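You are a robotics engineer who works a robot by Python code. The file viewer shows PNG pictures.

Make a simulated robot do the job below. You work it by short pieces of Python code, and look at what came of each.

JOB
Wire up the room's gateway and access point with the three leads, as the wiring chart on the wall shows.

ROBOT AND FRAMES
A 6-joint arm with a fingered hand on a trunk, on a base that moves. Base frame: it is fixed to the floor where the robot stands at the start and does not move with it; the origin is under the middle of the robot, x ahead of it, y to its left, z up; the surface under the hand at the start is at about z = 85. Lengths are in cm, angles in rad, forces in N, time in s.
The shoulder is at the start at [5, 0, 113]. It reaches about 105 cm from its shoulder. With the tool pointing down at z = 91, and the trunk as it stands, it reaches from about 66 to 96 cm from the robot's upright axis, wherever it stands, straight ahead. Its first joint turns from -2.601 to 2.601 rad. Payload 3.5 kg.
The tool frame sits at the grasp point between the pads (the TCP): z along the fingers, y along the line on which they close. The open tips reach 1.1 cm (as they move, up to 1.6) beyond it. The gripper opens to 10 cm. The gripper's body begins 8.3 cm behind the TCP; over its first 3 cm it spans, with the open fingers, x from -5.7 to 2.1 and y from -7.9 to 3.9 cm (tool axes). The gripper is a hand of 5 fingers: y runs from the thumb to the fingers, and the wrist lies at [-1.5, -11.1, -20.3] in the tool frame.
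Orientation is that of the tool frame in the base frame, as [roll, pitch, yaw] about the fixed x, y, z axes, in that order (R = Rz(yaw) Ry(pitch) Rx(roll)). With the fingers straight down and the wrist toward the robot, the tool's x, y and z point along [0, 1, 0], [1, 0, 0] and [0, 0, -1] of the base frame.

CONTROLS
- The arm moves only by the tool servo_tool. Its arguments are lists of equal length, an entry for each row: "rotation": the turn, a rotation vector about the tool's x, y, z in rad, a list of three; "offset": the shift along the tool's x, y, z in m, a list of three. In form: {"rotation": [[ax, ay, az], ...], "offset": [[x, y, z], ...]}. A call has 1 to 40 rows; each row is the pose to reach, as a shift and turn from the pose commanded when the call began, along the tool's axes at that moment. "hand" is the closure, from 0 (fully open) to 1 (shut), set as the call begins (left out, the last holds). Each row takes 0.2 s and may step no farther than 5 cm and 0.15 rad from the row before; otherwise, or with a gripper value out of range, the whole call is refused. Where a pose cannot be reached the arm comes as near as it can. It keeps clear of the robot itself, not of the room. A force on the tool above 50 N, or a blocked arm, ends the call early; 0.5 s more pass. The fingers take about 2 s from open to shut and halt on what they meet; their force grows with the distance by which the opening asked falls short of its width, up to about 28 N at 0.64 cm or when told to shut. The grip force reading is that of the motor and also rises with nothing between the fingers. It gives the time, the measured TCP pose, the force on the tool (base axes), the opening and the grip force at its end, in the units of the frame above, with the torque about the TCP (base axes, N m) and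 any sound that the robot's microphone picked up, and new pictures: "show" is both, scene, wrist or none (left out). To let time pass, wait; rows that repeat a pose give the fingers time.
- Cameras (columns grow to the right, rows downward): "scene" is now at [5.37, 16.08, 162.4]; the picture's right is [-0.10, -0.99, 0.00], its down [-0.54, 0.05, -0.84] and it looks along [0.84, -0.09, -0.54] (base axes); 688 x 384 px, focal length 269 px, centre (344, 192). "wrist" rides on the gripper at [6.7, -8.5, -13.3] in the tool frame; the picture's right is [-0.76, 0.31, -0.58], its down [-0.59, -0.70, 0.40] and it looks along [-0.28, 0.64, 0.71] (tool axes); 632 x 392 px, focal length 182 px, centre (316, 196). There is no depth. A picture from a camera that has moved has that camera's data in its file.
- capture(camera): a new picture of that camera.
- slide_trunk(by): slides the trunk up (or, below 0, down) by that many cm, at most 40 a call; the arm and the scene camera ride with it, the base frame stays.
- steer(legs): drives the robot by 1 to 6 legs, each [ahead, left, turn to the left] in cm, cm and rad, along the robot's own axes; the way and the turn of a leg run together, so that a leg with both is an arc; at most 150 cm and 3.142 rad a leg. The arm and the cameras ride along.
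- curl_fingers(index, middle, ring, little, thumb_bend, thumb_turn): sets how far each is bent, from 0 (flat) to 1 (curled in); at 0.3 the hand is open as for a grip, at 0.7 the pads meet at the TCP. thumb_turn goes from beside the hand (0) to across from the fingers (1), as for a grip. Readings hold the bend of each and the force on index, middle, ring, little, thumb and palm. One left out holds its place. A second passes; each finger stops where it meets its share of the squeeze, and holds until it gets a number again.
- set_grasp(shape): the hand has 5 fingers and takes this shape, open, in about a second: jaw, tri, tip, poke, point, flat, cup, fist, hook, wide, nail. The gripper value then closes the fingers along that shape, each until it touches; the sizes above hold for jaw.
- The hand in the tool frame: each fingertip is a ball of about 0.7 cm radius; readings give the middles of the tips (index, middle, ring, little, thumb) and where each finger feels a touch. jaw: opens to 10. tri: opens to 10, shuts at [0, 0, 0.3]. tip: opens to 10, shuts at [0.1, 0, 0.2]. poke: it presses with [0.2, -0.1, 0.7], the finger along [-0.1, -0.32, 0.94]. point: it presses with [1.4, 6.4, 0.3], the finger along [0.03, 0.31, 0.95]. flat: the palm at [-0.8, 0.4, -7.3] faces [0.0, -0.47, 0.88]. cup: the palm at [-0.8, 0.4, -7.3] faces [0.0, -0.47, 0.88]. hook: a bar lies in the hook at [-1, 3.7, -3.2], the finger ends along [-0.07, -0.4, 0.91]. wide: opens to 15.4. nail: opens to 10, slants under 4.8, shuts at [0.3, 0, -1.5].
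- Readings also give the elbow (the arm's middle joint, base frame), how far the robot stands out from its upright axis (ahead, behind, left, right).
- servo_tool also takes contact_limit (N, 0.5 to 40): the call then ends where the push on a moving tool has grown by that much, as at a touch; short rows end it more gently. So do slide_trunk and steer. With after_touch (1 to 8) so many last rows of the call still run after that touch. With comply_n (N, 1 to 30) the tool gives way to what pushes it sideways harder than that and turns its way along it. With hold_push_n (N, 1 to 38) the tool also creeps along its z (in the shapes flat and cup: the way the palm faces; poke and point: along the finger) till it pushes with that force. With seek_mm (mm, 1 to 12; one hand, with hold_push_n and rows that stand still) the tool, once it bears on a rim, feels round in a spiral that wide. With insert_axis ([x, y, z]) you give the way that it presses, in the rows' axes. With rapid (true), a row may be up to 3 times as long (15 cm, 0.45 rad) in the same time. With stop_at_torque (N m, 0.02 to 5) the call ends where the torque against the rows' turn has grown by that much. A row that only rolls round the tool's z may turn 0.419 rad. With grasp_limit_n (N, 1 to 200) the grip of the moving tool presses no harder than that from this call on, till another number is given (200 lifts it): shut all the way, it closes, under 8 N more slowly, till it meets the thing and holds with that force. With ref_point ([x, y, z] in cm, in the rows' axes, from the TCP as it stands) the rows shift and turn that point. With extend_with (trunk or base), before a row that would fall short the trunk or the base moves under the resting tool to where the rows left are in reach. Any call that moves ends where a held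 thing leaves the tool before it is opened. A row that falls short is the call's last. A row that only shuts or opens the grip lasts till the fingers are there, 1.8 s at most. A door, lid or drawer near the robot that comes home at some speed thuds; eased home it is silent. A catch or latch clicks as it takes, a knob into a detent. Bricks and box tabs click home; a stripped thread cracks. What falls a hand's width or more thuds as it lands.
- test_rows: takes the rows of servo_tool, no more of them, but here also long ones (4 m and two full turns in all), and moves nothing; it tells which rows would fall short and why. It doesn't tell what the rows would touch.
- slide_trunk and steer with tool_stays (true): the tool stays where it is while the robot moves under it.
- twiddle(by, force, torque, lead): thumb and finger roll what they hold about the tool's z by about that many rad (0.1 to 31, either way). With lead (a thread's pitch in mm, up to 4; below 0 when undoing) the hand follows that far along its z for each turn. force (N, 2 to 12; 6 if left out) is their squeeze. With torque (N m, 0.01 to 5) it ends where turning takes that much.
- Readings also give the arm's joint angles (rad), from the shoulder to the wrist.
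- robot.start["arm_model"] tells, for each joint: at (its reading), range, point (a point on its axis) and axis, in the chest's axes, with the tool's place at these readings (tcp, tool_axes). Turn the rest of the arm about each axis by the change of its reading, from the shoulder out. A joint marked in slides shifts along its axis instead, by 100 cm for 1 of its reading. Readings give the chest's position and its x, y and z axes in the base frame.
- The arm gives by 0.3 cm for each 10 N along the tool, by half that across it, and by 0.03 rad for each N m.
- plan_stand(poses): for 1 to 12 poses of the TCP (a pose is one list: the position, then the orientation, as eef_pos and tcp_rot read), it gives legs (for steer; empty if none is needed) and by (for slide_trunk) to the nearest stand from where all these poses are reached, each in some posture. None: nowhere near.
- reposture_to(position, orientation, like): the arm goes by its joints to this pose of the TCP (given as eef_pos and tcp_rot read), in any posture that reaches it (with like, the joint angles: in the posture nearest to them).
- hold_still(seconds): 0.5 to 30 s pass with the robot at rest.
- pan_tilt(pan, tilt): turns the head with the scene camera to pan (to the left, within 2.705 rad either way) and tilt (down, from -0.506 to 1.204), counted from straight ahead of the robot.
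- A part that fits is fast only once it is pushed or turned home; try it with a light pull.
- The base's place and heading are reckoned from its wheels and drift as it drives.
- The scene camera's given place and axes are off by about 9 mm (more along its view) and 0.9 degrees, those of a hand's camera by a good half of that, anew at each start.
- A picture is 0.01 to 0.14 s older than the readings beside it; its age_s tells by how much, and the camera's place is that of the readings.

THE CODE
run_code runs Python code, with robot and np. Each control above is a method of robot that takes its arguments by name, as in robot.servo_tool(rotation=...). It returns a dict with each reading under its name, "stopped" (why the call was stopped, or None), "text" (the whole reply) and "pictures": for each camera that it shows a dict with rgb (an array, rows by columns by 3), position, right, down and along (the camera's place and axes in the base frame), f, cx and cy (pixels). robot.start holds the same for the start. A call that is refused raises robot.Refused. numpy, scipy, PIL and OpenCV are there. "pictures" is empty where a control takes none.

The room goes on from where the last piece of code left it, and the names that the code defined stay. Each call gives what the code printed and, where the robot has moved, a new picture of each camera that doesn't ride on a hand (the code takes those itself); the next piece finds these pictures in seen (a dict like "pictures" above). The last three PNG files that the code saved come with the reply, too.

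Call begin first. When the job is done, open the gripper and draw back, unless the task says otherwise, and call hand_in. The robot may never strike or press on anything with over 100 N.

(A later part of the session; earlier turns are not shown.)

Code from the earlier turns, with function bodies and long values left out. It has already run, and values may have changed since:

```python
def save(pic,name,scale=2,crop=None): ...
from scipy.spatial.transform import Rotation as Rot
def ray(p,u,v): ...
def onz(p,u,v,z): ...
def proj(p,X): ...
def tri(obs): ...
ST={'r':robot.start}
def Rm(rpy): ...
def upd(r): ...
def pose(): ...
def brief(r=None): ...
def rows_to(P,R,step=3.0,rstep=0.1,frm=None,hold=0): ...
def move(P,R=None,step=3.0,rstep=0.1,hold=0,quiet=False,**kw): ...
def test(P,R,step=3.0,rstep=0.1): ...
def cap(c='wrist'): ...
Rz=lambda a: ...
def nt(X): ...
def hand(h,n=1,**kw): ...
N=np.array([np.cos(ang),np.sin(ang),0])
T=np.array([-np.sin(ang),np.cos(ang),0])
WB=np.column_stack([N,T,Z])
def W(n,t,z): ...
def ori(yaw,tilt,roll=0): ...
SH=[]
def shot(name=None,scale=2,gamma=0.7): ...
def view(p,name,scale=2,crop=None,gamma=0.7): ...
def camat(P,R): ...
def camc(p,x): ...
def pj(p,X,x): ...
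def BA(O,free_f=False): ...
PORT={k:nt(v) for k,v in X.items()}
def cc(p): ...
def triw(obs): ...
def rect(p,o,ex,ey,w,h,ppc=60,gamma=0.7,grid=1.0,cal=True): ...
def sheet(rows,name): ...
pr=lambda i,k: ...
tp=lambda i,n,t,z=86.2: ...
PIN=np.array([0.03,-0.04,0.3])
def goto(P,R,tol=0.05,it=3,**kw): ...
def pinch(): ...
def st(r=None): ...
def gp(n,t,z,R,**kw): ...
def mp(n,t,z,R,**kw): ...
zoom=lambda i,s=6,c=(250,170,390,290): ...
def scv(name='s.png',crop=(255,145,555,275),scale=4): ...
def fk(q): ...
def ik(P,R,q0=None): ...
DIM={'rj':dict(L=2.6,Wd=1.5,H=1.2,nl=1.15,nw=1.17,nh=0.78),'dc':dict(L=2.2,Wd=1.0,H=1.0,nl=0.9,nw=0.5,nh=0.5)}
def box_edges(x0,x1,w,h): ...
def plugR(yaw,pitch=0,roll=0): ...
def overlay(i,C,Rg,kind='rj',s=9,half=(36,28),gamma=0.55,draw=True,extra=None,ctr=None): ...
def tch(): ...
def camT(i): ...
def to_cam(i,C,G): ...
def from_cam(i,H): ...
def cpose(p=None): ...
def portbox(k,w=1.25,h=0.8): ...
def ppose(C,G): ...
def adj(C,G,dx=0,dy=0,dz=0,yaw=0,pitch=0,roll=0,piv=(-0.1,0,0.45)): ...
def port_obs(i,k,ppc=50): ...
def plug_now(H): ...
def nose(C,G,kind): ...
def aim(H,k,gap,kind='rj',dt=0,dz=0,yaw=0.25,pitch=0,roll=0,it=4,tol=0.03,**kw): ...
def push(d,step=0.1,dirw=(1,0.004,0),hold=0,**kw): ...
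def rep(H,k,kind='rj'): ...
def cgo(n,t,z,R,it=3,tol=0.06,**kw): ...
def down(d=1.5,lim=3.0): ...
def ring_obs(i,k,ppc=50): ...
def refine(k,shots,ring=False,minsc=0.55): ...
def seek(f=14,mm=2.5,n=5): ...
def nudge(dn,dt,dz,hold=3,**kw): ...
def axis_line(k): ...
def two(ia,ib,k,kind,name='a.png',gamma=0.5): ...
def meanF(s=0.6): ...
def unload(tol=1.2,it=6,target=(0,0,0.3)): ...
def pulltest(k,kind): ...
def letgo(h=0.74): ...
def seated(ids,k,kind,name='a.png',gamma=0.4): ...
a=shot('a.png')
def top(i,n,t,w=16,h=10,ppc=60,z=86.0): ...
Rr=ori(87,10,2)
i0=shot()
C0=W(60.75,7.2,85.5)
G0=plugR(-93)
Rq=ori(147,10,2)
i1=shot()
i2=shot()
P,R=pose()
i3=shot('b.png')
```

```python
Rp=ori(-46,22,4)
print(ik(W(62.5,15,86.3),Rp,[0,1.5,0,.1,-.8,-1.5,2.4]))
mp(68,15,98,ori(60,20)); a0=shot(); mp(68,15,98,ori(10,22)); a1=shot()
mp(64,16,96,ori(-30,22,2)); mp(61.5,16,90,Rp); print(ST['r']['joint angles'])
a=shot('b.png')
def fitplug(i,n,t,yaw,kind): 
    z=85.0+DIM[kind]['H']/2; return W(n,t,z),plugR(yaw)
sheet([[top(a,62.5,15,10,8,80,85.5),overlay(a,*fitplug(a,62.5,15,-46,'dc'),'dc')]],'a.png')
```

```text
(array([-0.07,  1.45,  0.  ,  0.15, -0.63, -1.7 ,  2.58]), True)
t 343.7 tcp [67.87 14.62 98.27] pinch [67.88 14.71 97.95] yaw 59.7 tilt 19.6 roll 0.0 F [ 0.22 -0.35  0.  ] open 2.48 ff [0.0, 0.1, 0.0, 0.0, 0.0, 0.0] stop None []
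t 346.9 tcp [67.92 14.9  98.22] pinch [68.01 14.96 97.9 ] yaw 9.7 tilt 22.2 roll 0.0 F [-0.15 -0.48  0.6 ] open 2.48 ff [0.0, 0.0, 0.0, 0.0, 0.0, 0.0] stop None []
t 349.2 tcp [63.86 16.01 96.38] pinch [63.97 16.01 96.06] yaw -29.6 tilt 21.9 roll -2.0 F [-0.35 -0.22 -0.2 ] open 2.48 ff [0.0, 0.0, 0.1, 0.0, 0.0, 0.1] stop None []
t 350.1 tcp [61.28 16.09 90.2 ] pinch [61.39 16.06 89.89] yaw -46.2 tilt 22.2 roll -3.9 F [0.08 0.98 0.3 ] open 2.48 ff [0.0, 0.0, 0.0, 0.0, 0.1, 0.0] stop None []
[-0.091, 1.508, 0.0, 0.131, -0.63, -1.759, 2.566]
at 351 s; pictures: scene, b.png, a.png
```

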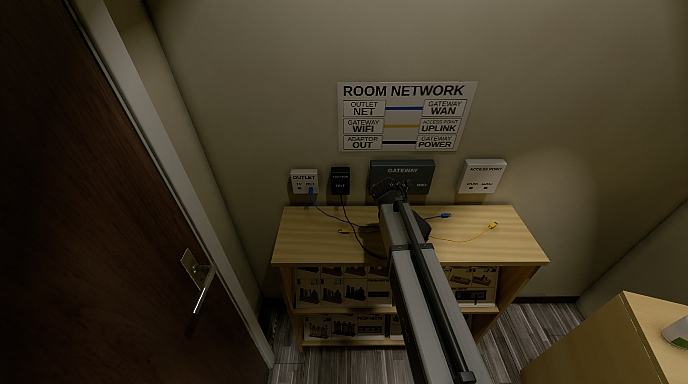

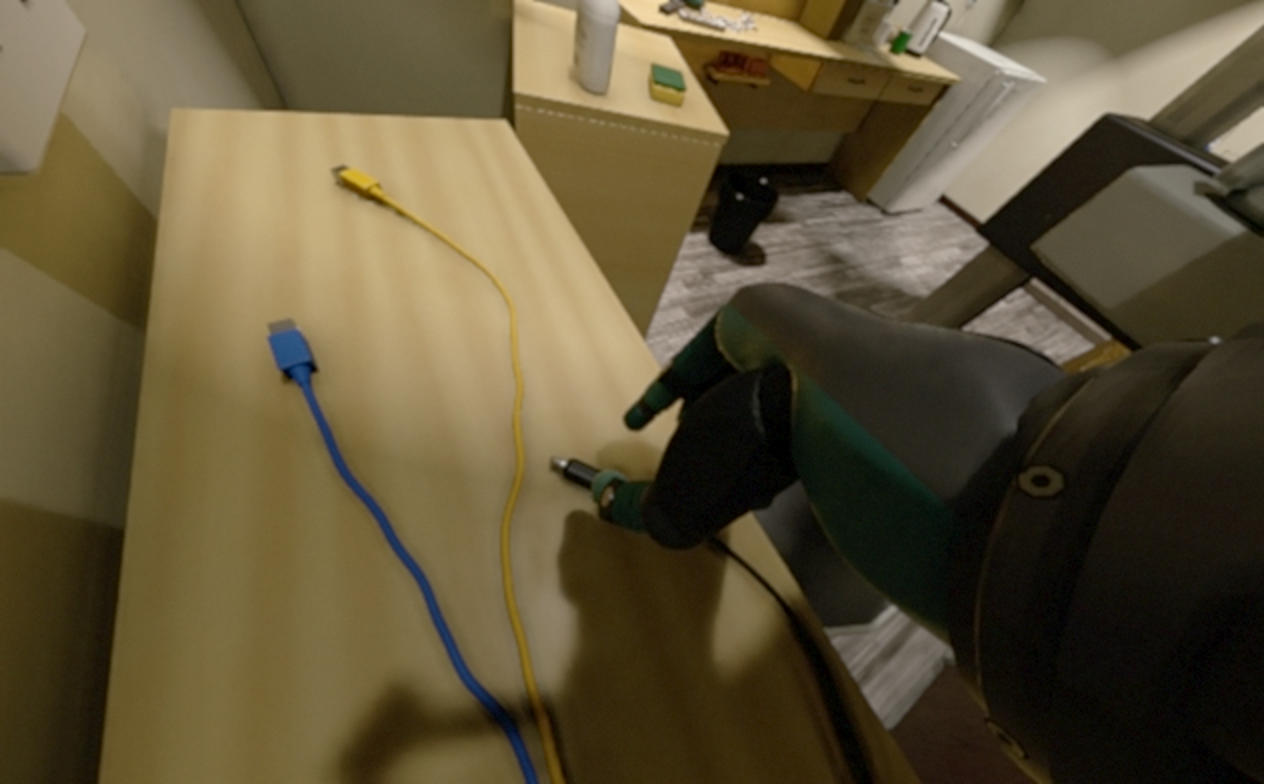

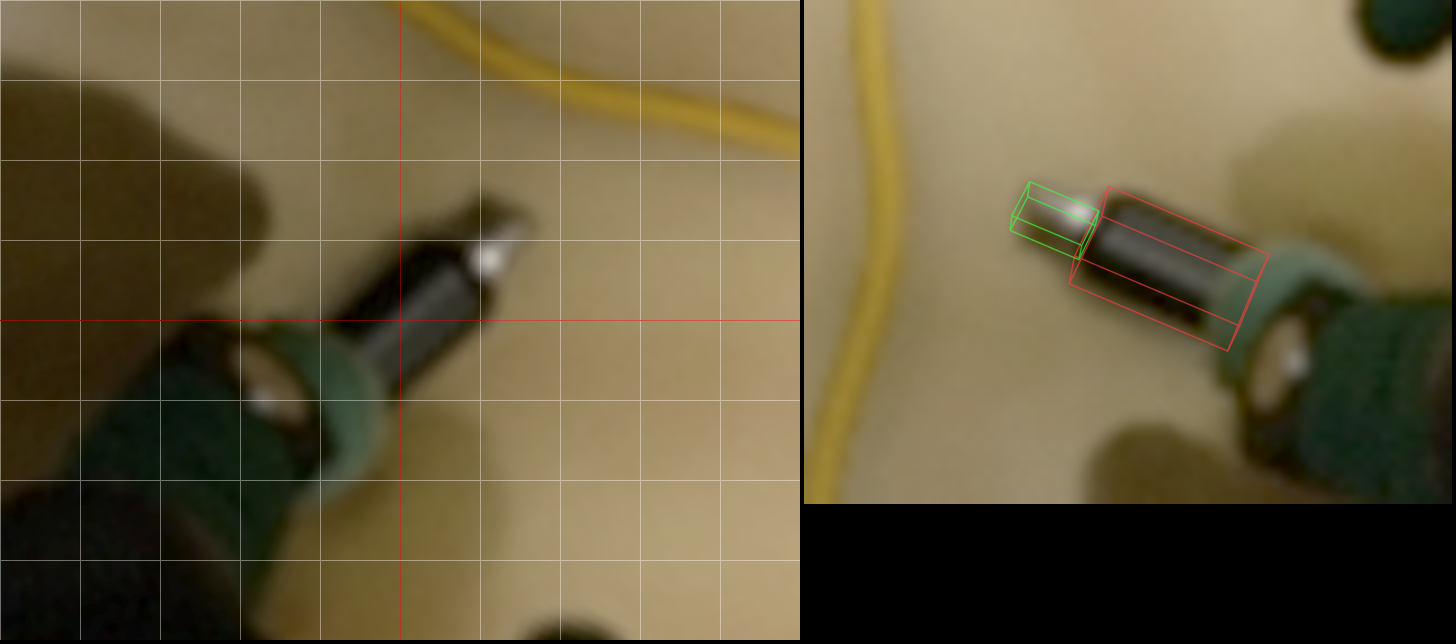

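```python
Rp=ori(-47,22,3)
cgo(62.35,15.17,86.7,Rp); down(1.5,4)
i0=shot()
hand(1.0,1,grasp_limit_n=20); r=hand(1.0,6); st(); tch()
i1=shot()
C0,G0=fitplug(0,62.45,14.98,-47,'dc')
def cmp(ids,C,G,kind,name='a.png',gamma=0.55):
    sheet([[overlay(i,C,G,kind,gamma=gamma) for i in ids],[overlay(i,C,G,kind,draw=False,gamma=gamma) for i in ids]],name)
cmp((i0,i1),C0,G0,'dc')
```

```text
cam pinch [62.45 15.25 86.97]
t 352.8 tcp [62.3  15.4  87.19] pinch [62.41 15.37 86.88] yaw -47.0 tilt 22.0 roll -3.2 F [0.98 0.23 0.6 ] open 2.48 ff [0.0, 0.0, 0.1, 0.1, 0.1, 0.1] stop None []
cam pinch [62.42 15.19 86.  ]
t 355.8 tcp [62.32 15.41 86.22] pinch [62.43 15.38 85.91] yaw -47.0 tilt 22.0 roll -3.2 F [ 0.12  0.57 -0.2 ] open 2.47 ff [0.4, 0.1, 0.0, 0.0, 0.0, 0.1] stop stopped in row 12: the force on the tool changed by as much as was asked; the commanded pose now lies on the row's line, as far along as the tool got []
touch [[-0.46, 2.39, 0.93], None, None, None, None] tips [0.04, 2.04, 0.37] [-0.1, -2.12, 0.29] grip 0.2
t 359.7 tcp [62.33 15.41 86.21] pinch [62.21 15.01 85.93] yaw -47.0 tilt 22.0 roll -3.2 F [-0.37 -0.45  0.4 ] open 1.24 ff [7.9, 0.0, 0.0, 0.0, 7.9, 0.0] stop None []
touch [[0.15, 1.13, 0.22], None, None, None, [0.09, -0.08, 0.29]] tips [0.08, 1.48, 0.31] [0.1, -0.73, 0.33] grip 9.2
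at 360 s; pictures: scene, a.png
```

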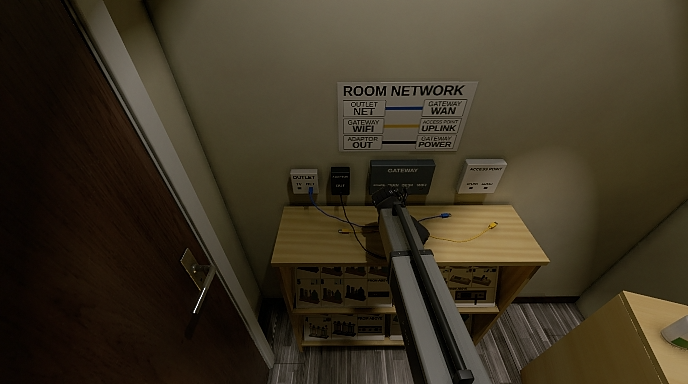

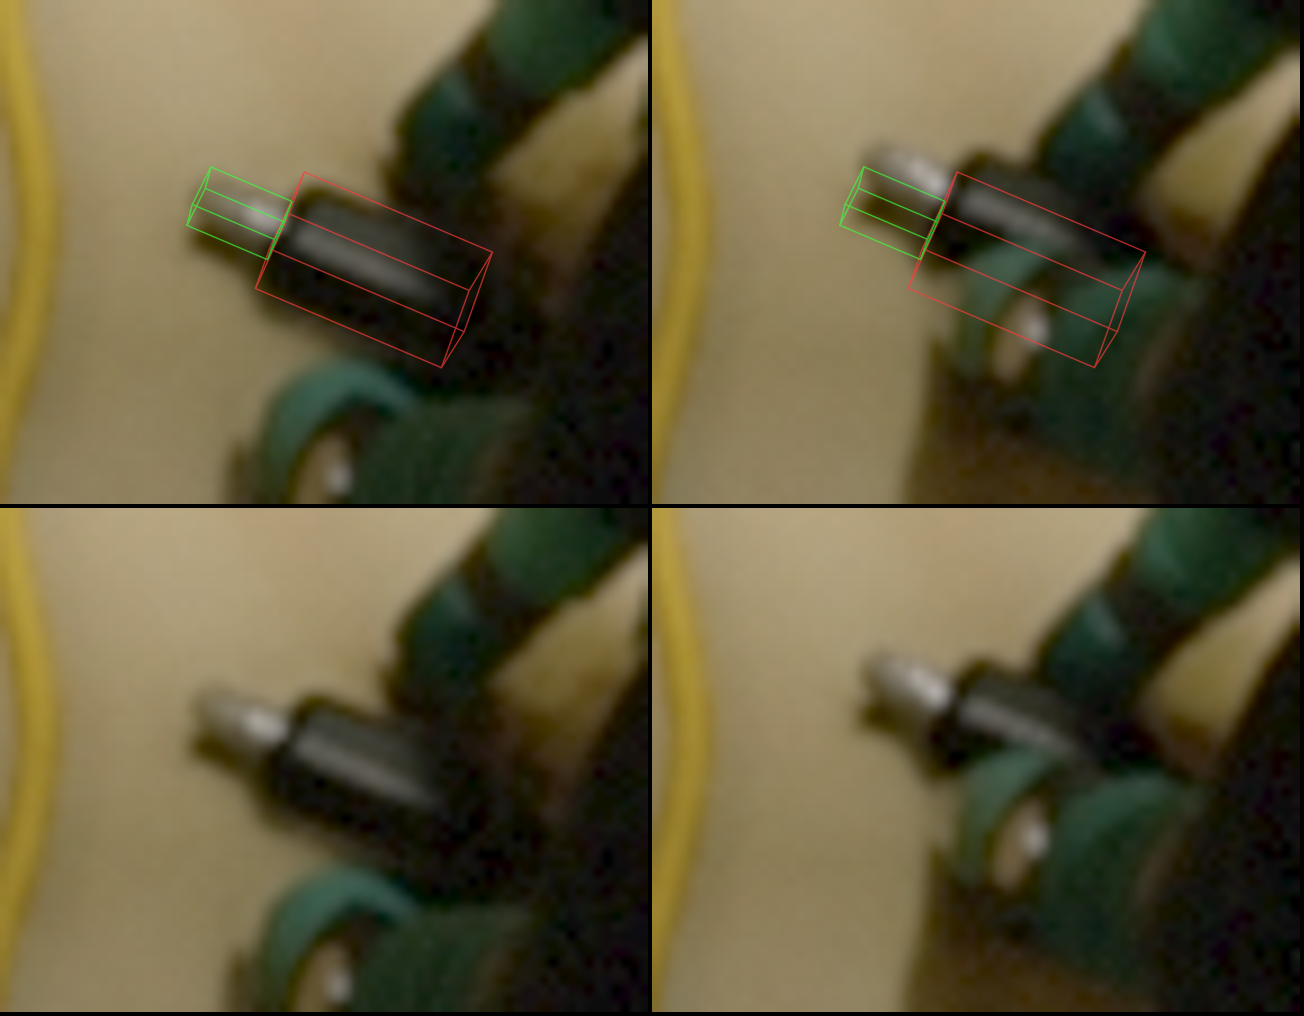

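```python
C1,G1=adj(C0,G0,dx=-0.06,dy=-0.33,yaw=-3,piv=(0,0,0)); H0=to_cam(i1,C1,G1); iref=i1
mp(62.35,15.4,88,Rp,step=0.7); tch()
mp(67,22,95,ori(-25,22,3),step=1.2,rstep=0.06)
j2=shot()
mp(72.5,29.2,96.5,ori(0,22,3),step=1.0,rstep=0.06)
j3=shot('b.png'); tch()
sheet([[overlay(iref,C1,G1,'dc'),overlay(j3,*from_cam(j3,H0),'dc')],[overlay(j2,*from_cam(j2,H0),'dc'),overlay(j3,*from_cam(j3,H0),'dc',draw=False)]],'a.png')
pn=refine('POWER',[s for s in range(18,len(SH))],True,0.7)
```

```text
t 361.1 tcp [62.04 15.54 88.28] pinch [61.91 15.15 88.  ] yaw -47.5 tilt 22.2 roll -2.7 F [ 0.03 -0.09  0.2 ] open 1.21 ff [8.0, 0.1, 0.0, 0.1, 8.0, 0.0] stop None []
touch [[0.11, 1.06, 0.36], None, None, None, [-0.05, -0.19, 0.34]] tips [0.08, 1.48, 0.31] [0.1, -0.73, 0.33] grip 9.5
t 363.4 tcp [66.93 22.01 95.08] pinch [66.97 21.59 94.8 ] yaw -24.8 tilt 22.2 roll -2.9 F [0.03 0.54 0.  ] open 1.21 ff [7.9, 0.1, 0.0, 0.1, 8.0, 0.0] stop None []
t 366.4 tcp [72.45 29.22 96.94] pinch [72.66 28.86 96.66] yaw 0.1 tilt 21.8 roll -3.1 F [ 0.28  0.1  -0.6 ] open 0.86 ff [7.8, 0.1, 0.1, 0.0, 7.5, 0.1] stop None []
touch [[0.07, 0.93, 0.25], None, None, None, [0.08, -0.17, 0.33]] tips [0.08, 1.48, 0.31] [0.1, -0.73, 0.33] grip 9.4
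[(22.0, -0.07, 0.09, 0.73), (66.0, -0.01, -0.03, 0.75), (70.0, 0.11, 0.13, 0.84)]
POWER [78.57 28.93 95.88] -> [78.6  28.89 95.93] [[0.6, 0.9], [-0.3, -1.2], [-0.2, 1.6]]
at 367 s; pictures: scene, b.png, a.png
```

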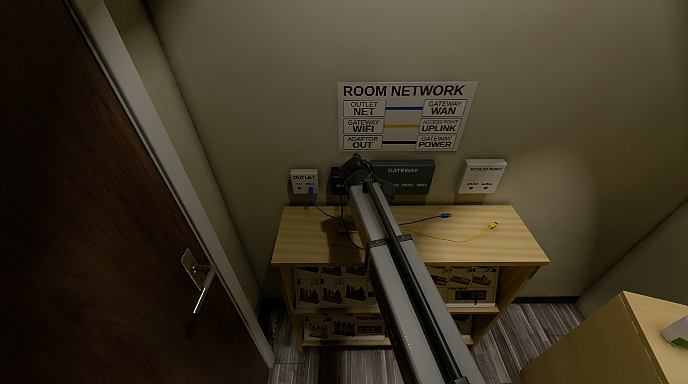

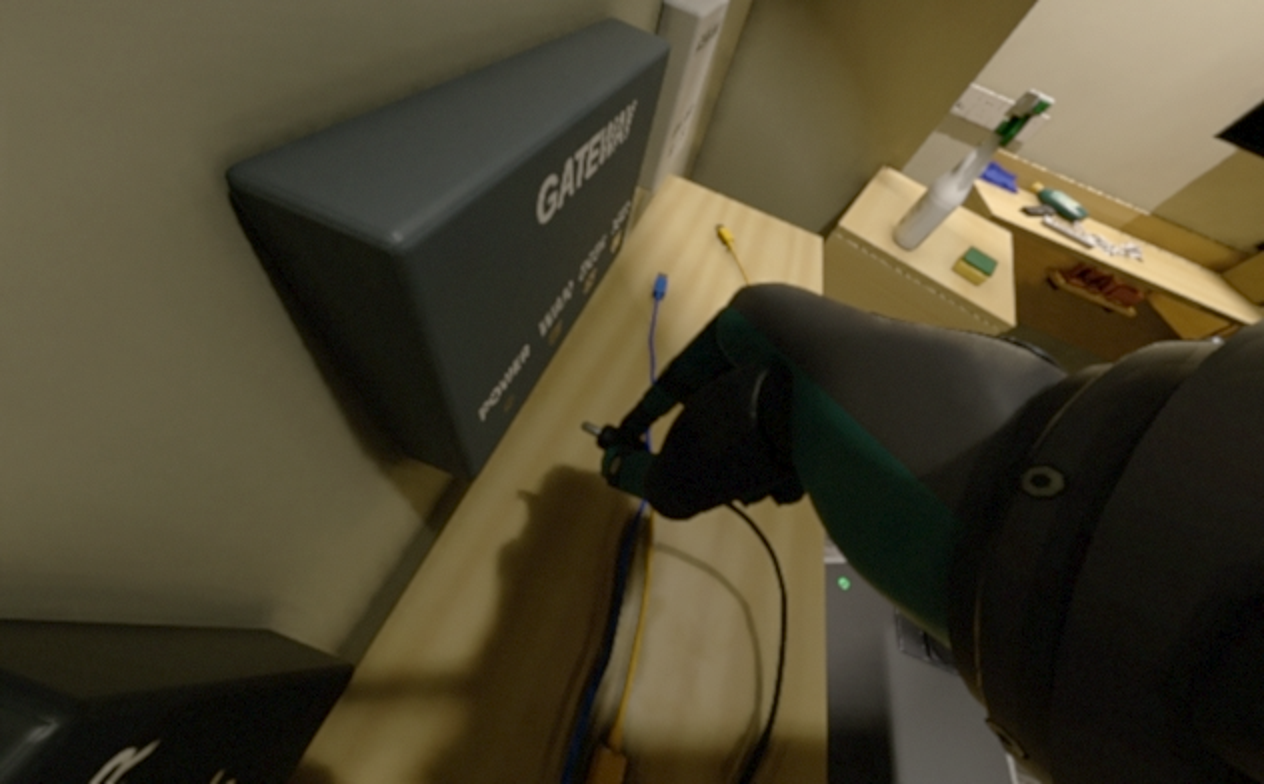

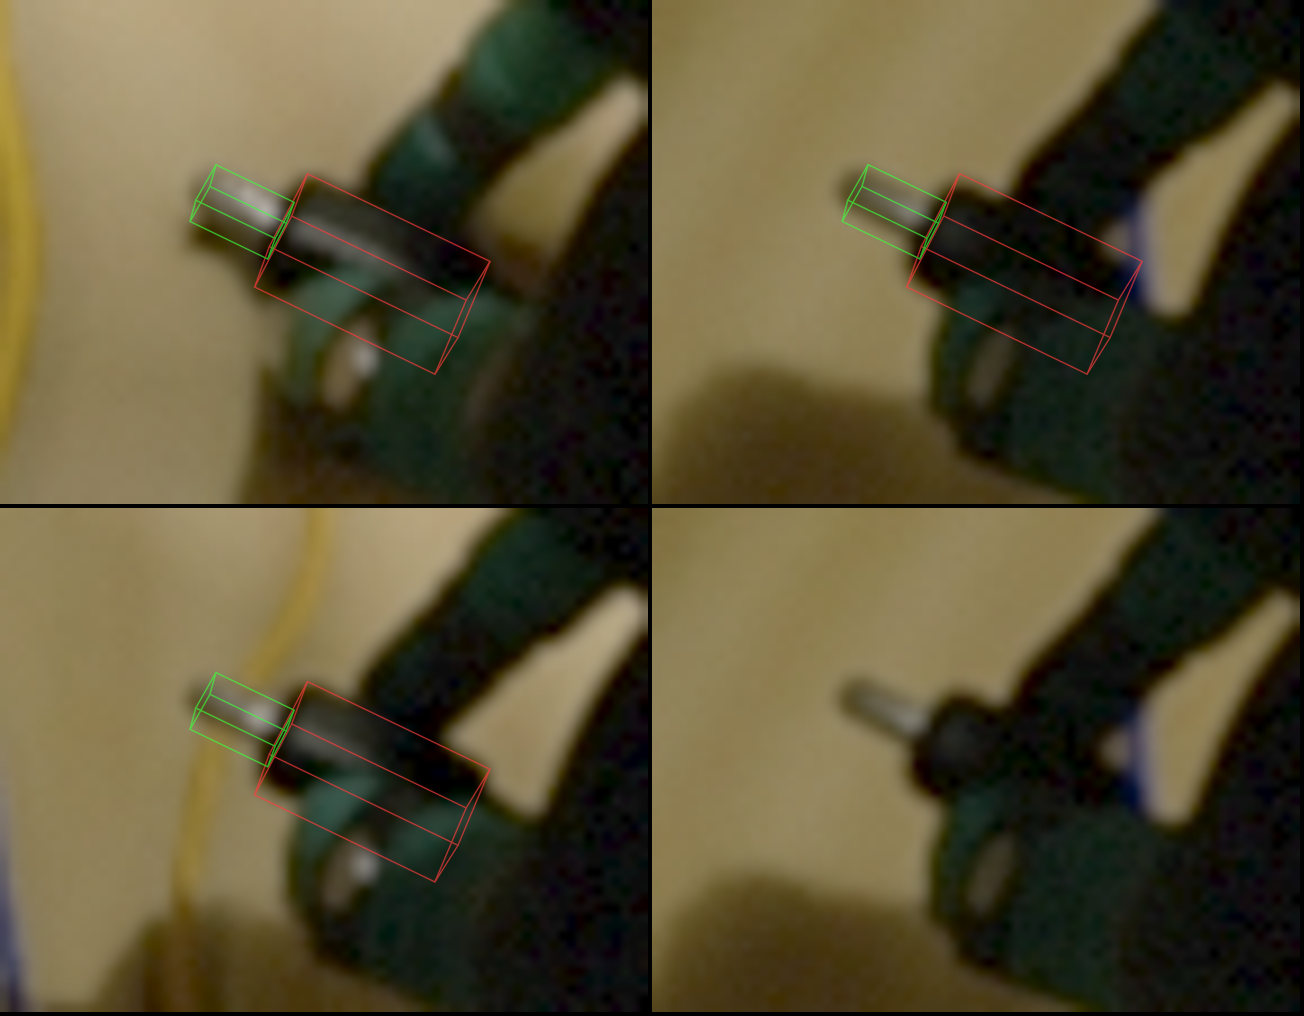

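```python
PORT['POWER']=np.array([78.61,28.94,95.92])
H=to_cam(j3,*adj(*from_cam(j3,H0),dx=0.05,dy=0.06,yaw=-2,piv=(-0.25,0,0.5)))
def aim(H,k,gap,kind='rj',dt=0,dz=0,yaw=0.25,pitch=0,roll=0,it=4,tol=0.06,**kw):
    for j in range(it+1):
        C,G,p=plug_now(H); P,R=cpose(p)
        Gt=plugR(yaw,pitch,roll); tgt=W(*(PORT[k]+[-gap,dt,dz])); no=nose(C,G,kind)
        Q=Gt@G.T; e=tgt-no; er=Rot.from_matrix(Q).magnitude()
        if j==it or (np.linalg.norm(nt(e)[1:])<tol and abs(nt(e)[0])<0.15 and er<0.015): break
        g=1.0 if j==0 else 0.6
        Q=Rot.from_rotvec(Rot.from_matrix(Q).as_rotvec()*g).as_matrix()
        Pn=no+g*e+Q@(P-no); rot,off=rows_to(Pn,Q@R,0.6,0.04,frm=(P,R),hold=1)
        r=upd(robot.servo_tool(rotation=rot,offset=off,**kw))
        if r['stopped']: print('STOP',r['stopped']); break
    C,G,p=plug_now(H); print('iters',j,'nose-port',nt(nose(C,G,kind))-PORT[k],'ang',ppose(C,G)[1]); st()
aim(H,'POWER',0.6,'dc',dz=-0.06,contact_limit=4)
k0=shot(); tch()
sheet([[overlay(k0,*from_cam(k0,H),'dc',extra=portbox('POWER',0.55,0.55)+axis_line('POWER'),gamma=0.45),overlay(k0,*from_cam(k0,H),'dc',draw=False,gamma=0.45)]],'a.png')
```

```text
iters 4 nose-port [-0.66  0.05 -0.06] ang [ 0.16 -0.03  0.26]
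t 371.9 tcp [75.58 29.4  96.48] pinch [75.79 29.18 96.16] yaw 5.3 tilt 22.1 roll -3.1 F [ 0.19  0.07 -0.5 ] open 0.59 ff [8.6, 0.0, 0.0, 0.0, 8.7, 0.1] stop None []
touch [[0.15, 0.88, 0.31], None, None, None, [0.16, -0.35, 0.22]] tips [0.03, 1.36, 0.37] [0.08, -0.84, 0.33] grip 9.0
at 373 s; pictures: scene, a.png
```

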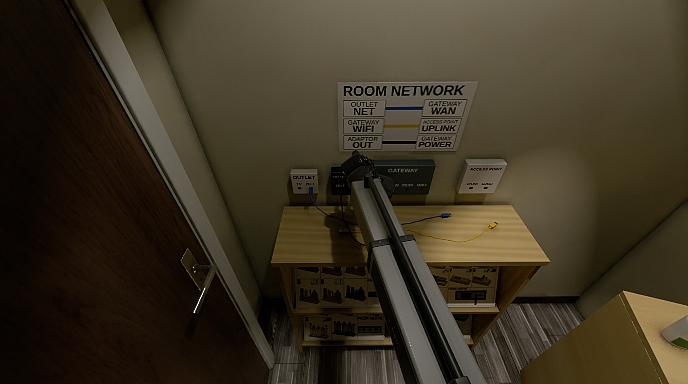

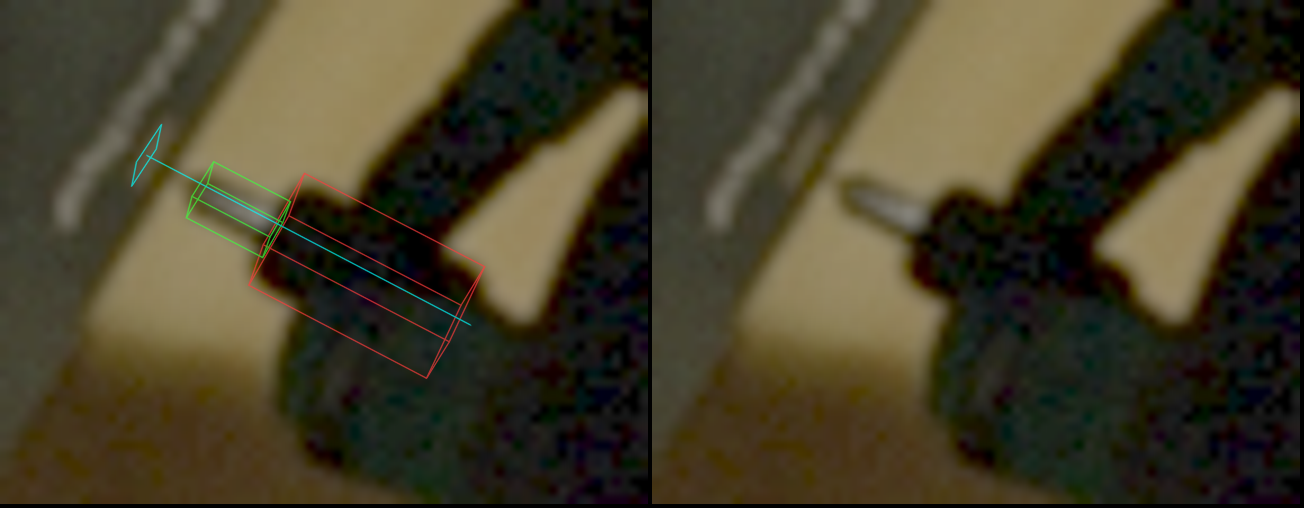

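```python
r=push(1.4,dirw=(1,-0.07,0),contact_limit=3); rep(H,'POWER','dc'); tch()
k1=shot()
two(k0,k1,'POWER','dc',gamma=0.45); print(meanF())
```

```text
nose-port [ 0.14 -0.2   0.14] F [ 0.89 -0.75  0.5 ] Tq [-0.01 -0.03 -0.06] stop stopped in row 11: the force on the tool changed by as much as was asked; the commanded pose now lies on the row's line, as far along as the tool got
touch [[0.27, 1.08, 0.44], None, None, None, [-0.12, -0.1, 0.17]] tips [0.25, 1.44, 0.33] [-0.19, -0.61, 0.28] grip 16.7
[-0.56  0.72 -0.17]
at 377 s; pictures: scene, a.png
```

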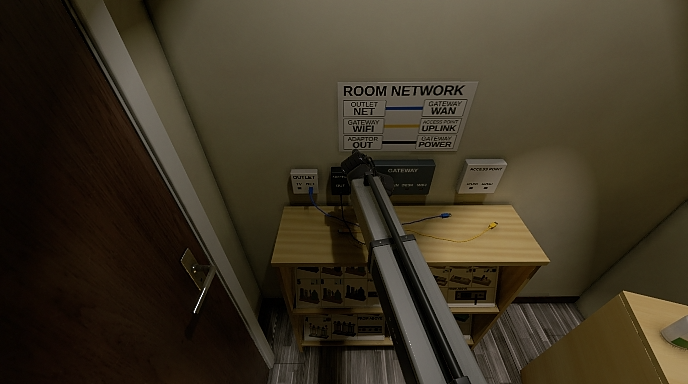

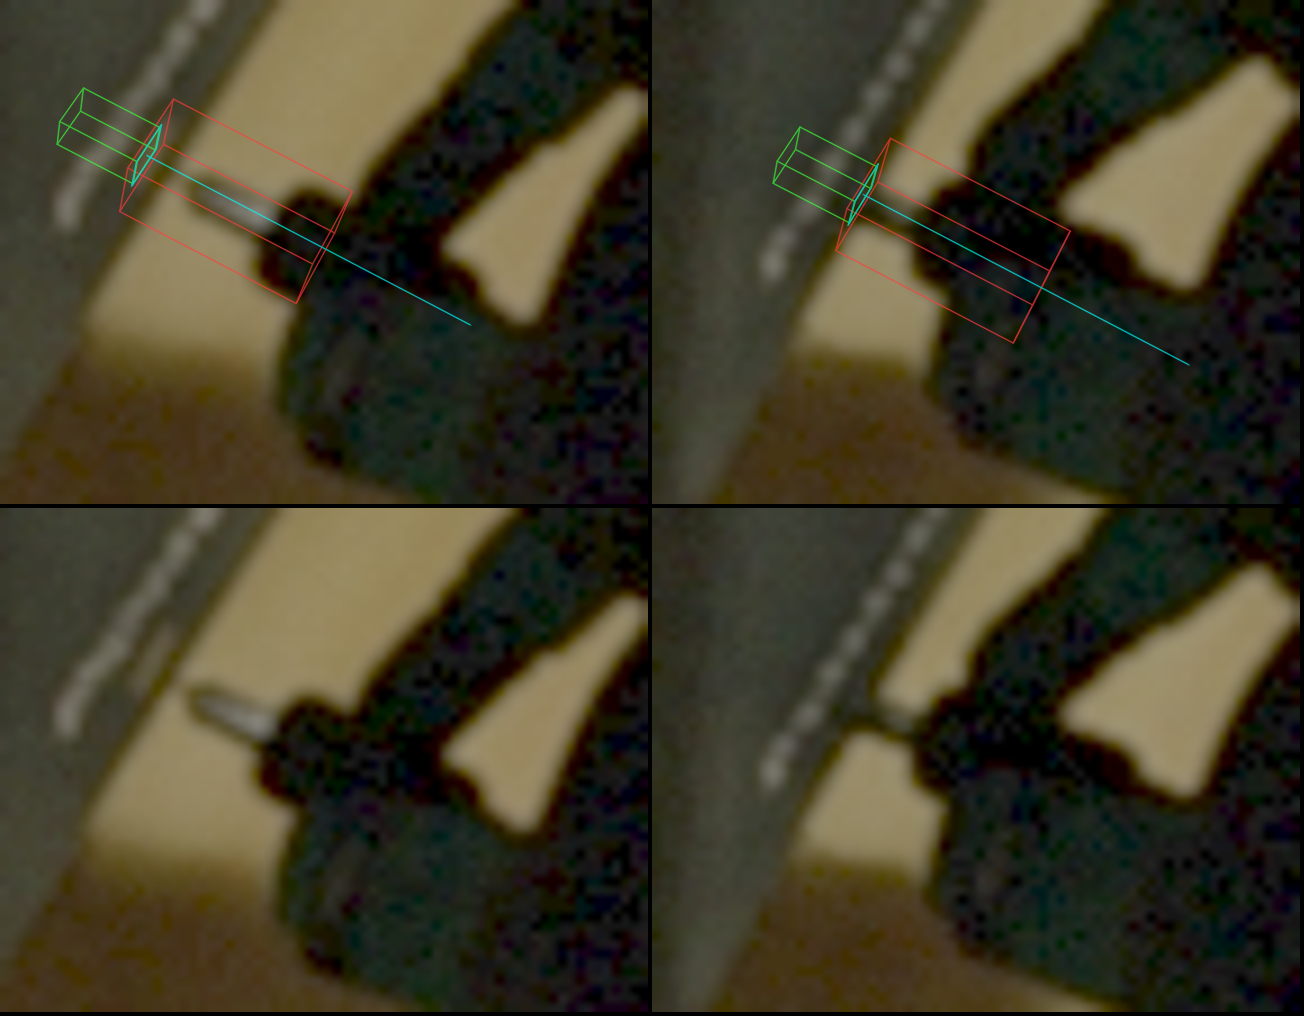

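```python
def twist(dyaw=0,dpitch=0,d=(0,0,0),n=4,**kw):
    "turn about the pinch point and shift, in the wall frame"
    P,R=cpose(); c=P+R@PIN; Q=WB@Rot.from_euler('ZY',[dyaw,-dpitch],degrees=True).as_matrix()@WB.T
    Pn=c+Q@(P-c)+W(*d); dd=R.T@(Pn-P); rv=Rot.from_matrix(R.T@Q@R).as_rotvec()
    s=list(np.arange(1,n+1)/n)+[1,1]
    return upd(robot.servo_tool(rotation=[(rv*a).tolist() for a in s],offset=[(dd*a/100).tolist() for a in s],**kw))
twist(-5,0,(0.08,0.25,-0.17)); rep(H,'POWER','dc'); tch(); print(meanF())
k2=shot(); two(k1,k2,'POWER','dc',gamma=0.45)
```

```text
nose-port [ 0.16 -0.   -0.25] F [-1.25  1.16  0.5 ] Tq [-0.    0.01 -0.02] stop None
touch [[0.1, 1.13, 0.34], None, None, None, [0.15, -0.09, 0.33]] tips [0.11, 1.27, 0.3] [0.11, -0.55, 0.24] grip 9.1
[-0.96  0.37 -0.09]
at 380 s; pictures: scene, a.png
```

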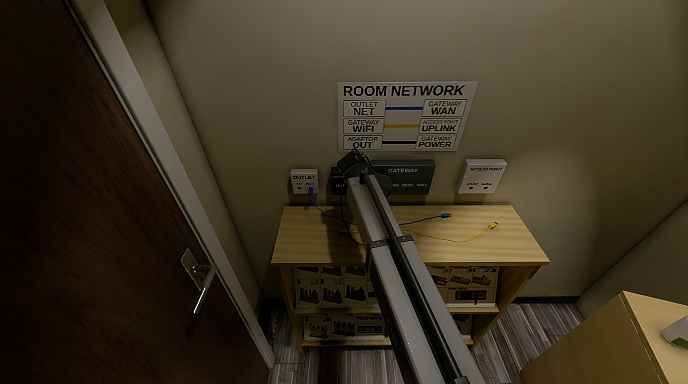

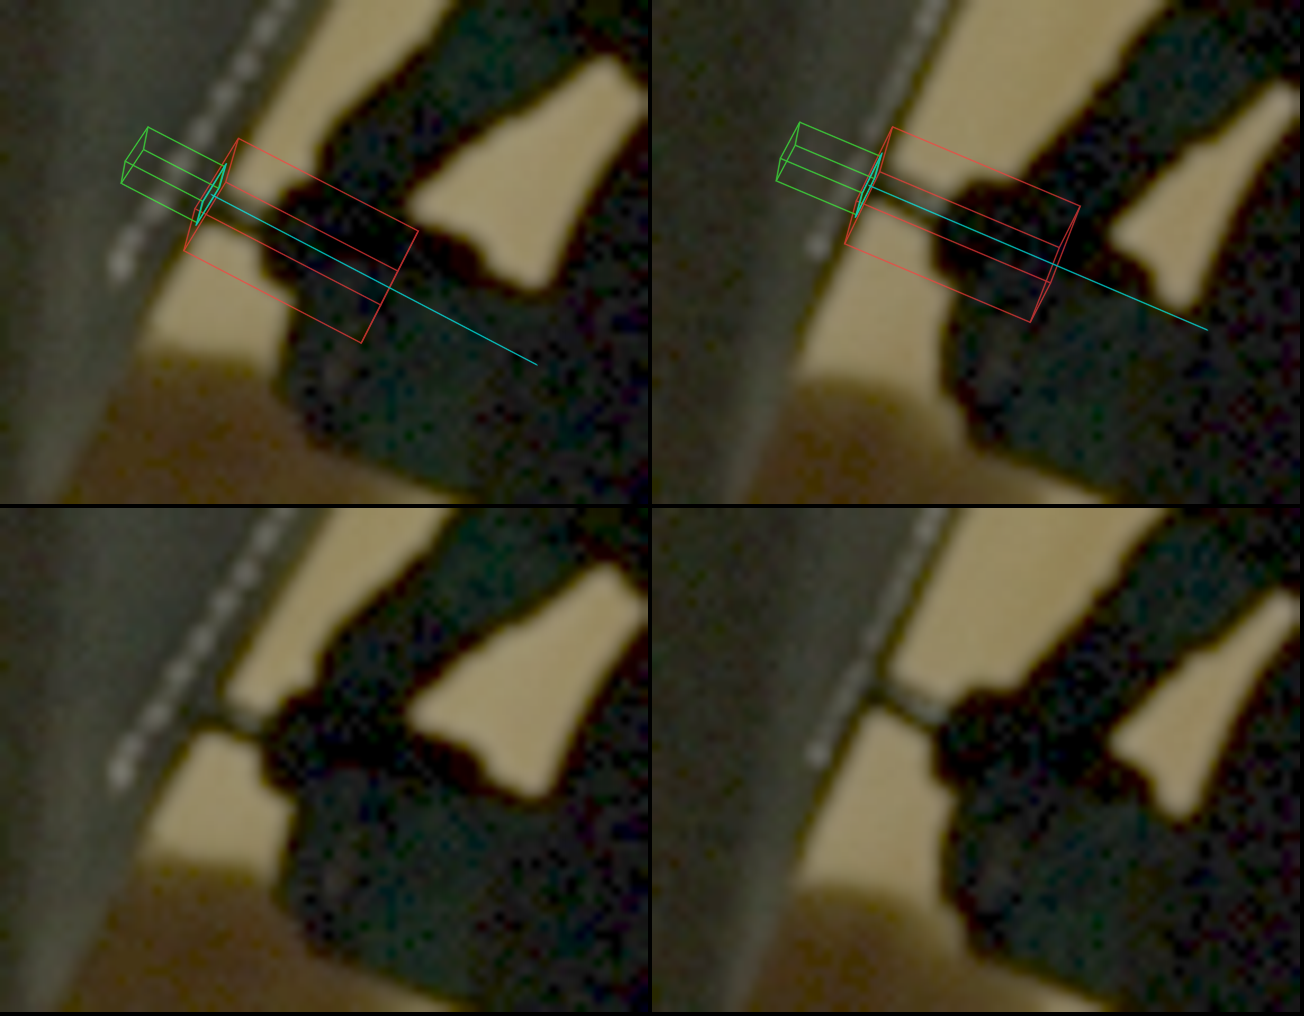

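```python
r=push(1.2,dirw=(1,-0.02,0.03),contact_limit=7); rep(H,'POWER','dc'); tch(); print(meanF())
k3=shot(); two(k2,k3,'POWER','dc',gamma=0.45)
```

```text
nose-port [ 0.64 -0.12 -0.13] F [-3.57 -0.7   0.3 ] Tq [-0.02  0.   -0.05] stop stopped in row 9: the force on the tool changed by as much as was asked; the commanded pose now lies on the row's line, as far along as the tool got
touch [[0.19, 1.28, 0.32], None, None, None, [0.0, -0.05, 0.17]] tips [0.3, 1.25, 0.24] [-0.07, -0.49, 0.19] grip 19.5
[-4.53 -0.69  0.25]
at 383 s; pictures: scene, a.png
```

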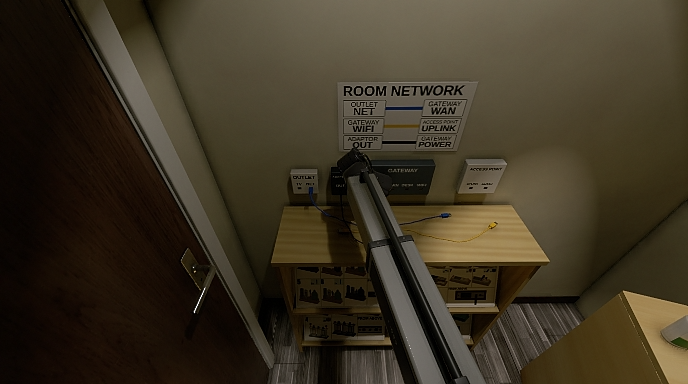

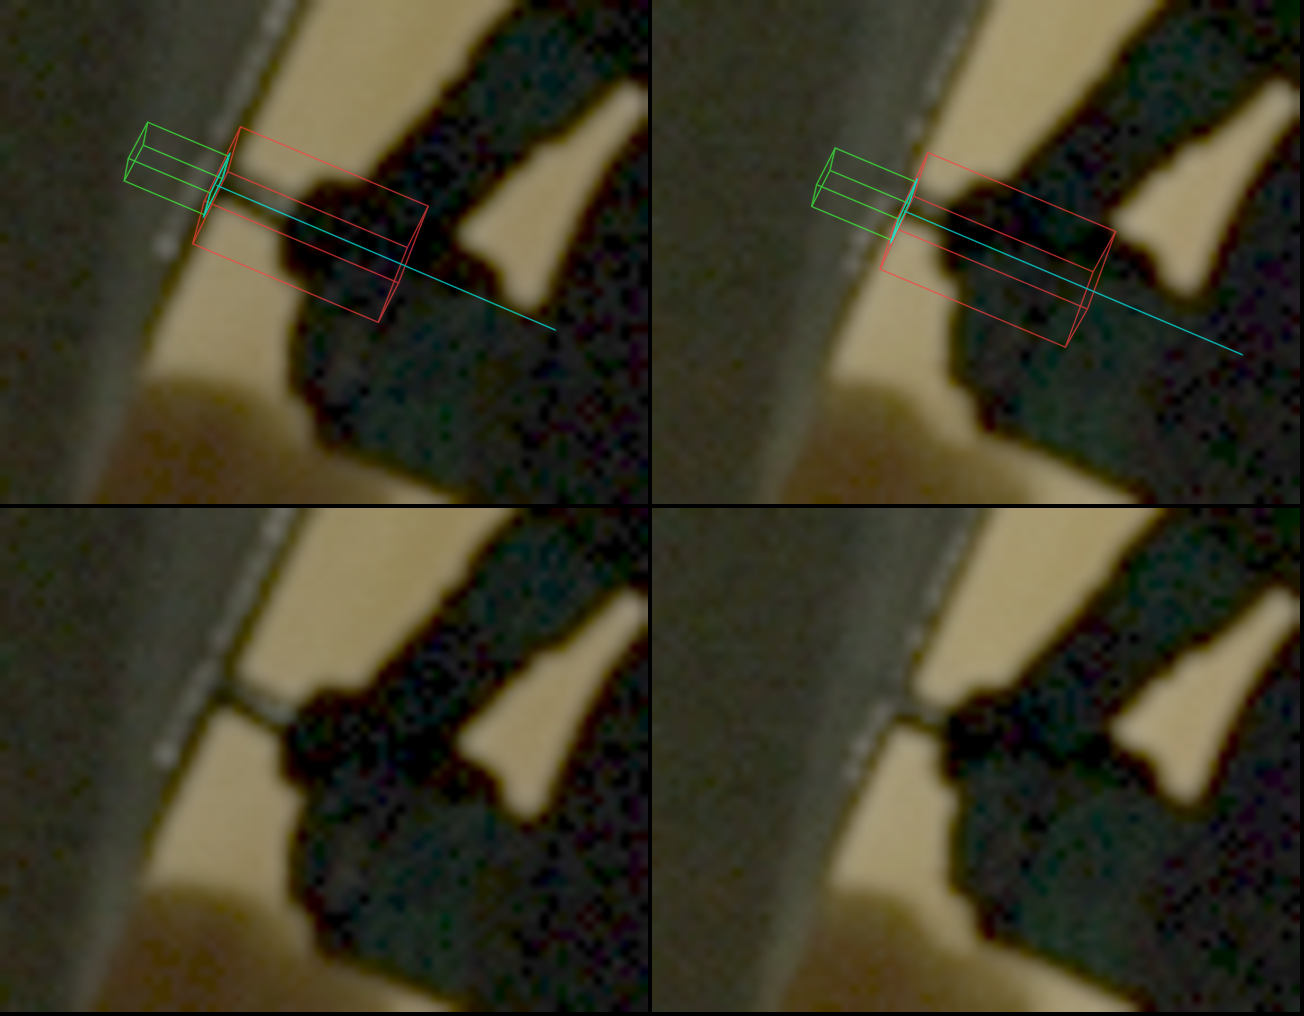

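```python
nudge(0,0,-0.1)
r=push(1.1,dirw=(1,0,-0.08),contact_limit=13); rep(H,'POWER','dc'); tch(); print(meanF())
k4=shot(); two(k3,k4,'POWER','dc',gamma=0.45)
```

```text
meanF [-4.68  0.01  1.27]
nose-port [ 1.22 -0.12 -0.1 ] F [-16.8   -1.88   4.5 ] Tq [-0.03  0.06 -0.09] stop None
  >> heard: snap
touch [[0.14, 1.16, 0.31], None, None, None, [0.0, 0.0, 0.15]] tips [0.07, 1.24, 0.25] [0.08, -0.51, 0.15] grip 20.1
[-16.69  -1.41   4.3 ]
at 388 s; pictures: scene, a.png
```

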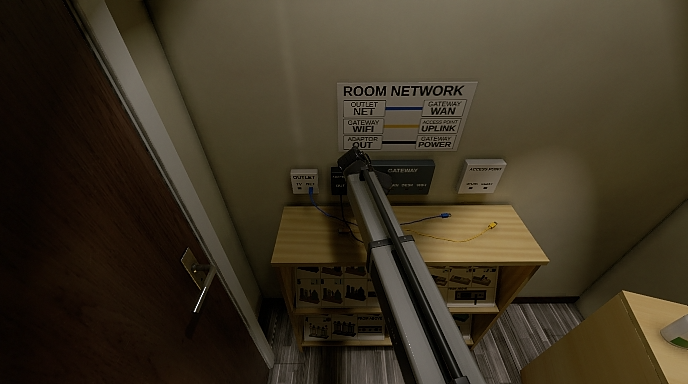

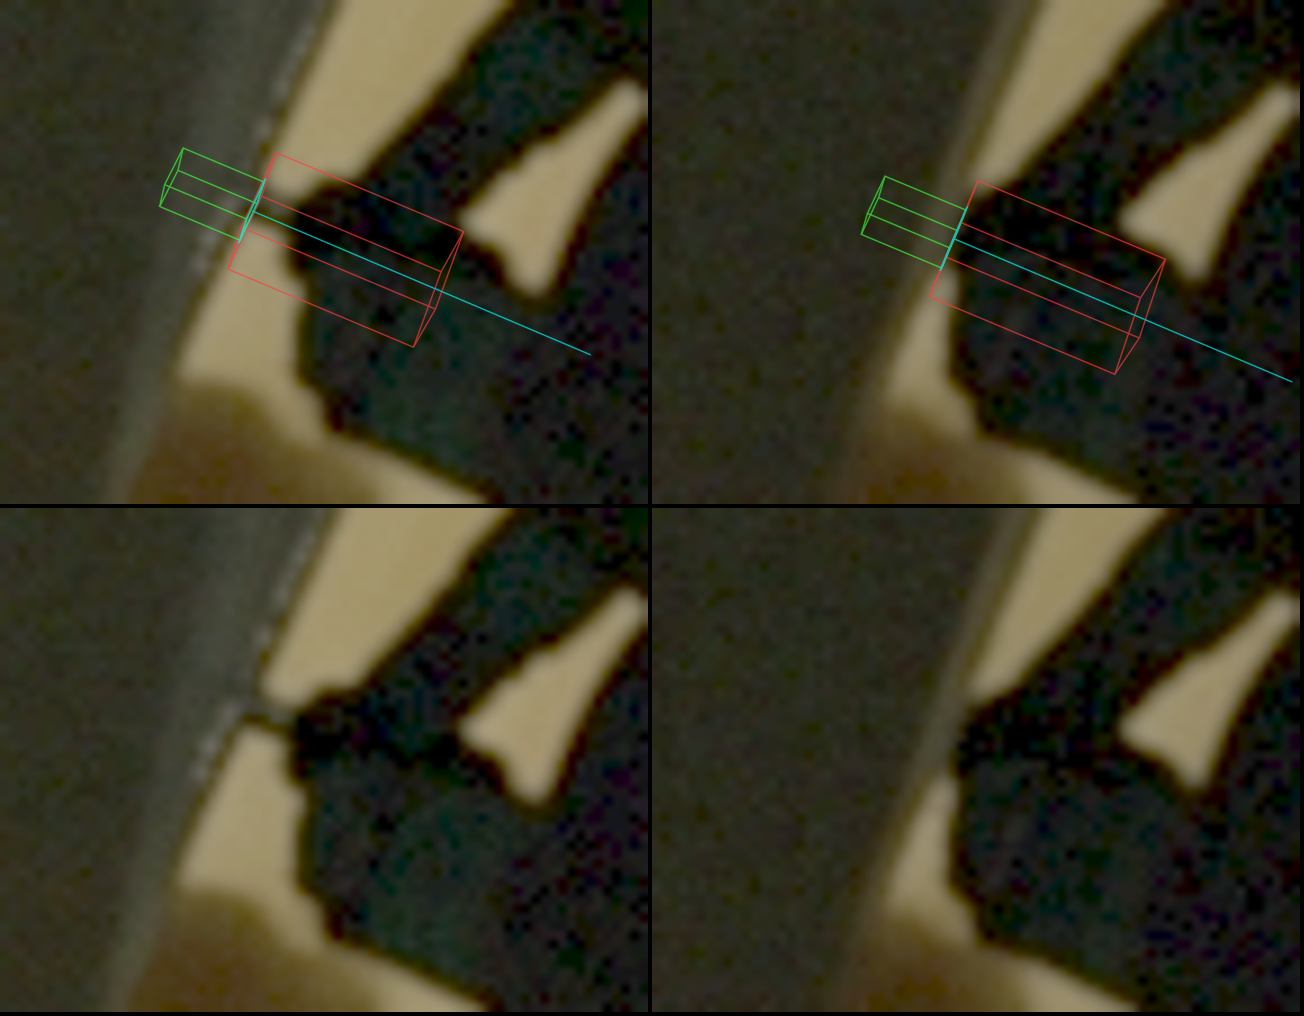

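```python
pulltest('POWER','dc')
hand(0.76,3); st(); ka=shot()
letgo(0.76); kb=shot('b.png')
seated((ka,kb),'POWER','dc')
```

```text
unloaded [ 1.17 -0.73  0.41]
nose-port [ 0.93 -0.19 -0.25] F [-0.53 -0.29  0.2 ] Tq [0.   0.02 0.  ] stop None
pull [ 3.63 -0.02 -0.63]
nose-port [ 0.95 -0.03 -0.17] F [ 2.84  0.98 -0.5 ] Tq [-0.01 -0.03  0.05] stop None
nose-port [ 1.21 -0.19 -0.12] F [-6.28 -1.11 -0.2 ] Tq [ 0.02  0.01 -0.1 ] stop None
unloaded [-2.61  0.85 -0.56]
t 412.9 tcp [77.44 29.28 96.52] pinch [77.54 29.35 96.22] yaw 0.1 tilt 22.1 roll -3.4 F [0.41 0.04 0.1 ] open 2.33 ff [0.1, 0.1, 0.0, 0.0, 0.0, 0.0] stop None []
t 414.1 tcp [77.44 29.28 96.52] pinch [77.54 29.35 96.22] yaw 0.1 tilt 22.2 roll -3.4 F [-0.45  0.69 -0.2 ] open 2.33 ff [0.0, 0.1, 0.0, 0.1, 0.0, 0.0] stop None []
t 415.5 tcp [76.57 29.48 98.99] pinch [76.68 29.55 98.69] yaw 0.1 tilt 22.2 roll -3.4 F [-0.5  -0.38 -0.3 ] open 2.33 ff [0.0, 0.0, 0.1, 0.0, 0.0, 0.0] stop None []
t 416.8 tcp [ 72.44  29.36 102.5 ] pinch [ 72.54  29.44 102.2 ] yaw 0.1 tilt 22.2 roll -3.4 F [ 0.5  0.7 -0.6] open 2.33 ff [0.1, 0.0, 0.1, 0.1, 0.0, 0.1] stop None []
at 417 s; pictures: scene, b.png, a.png
```

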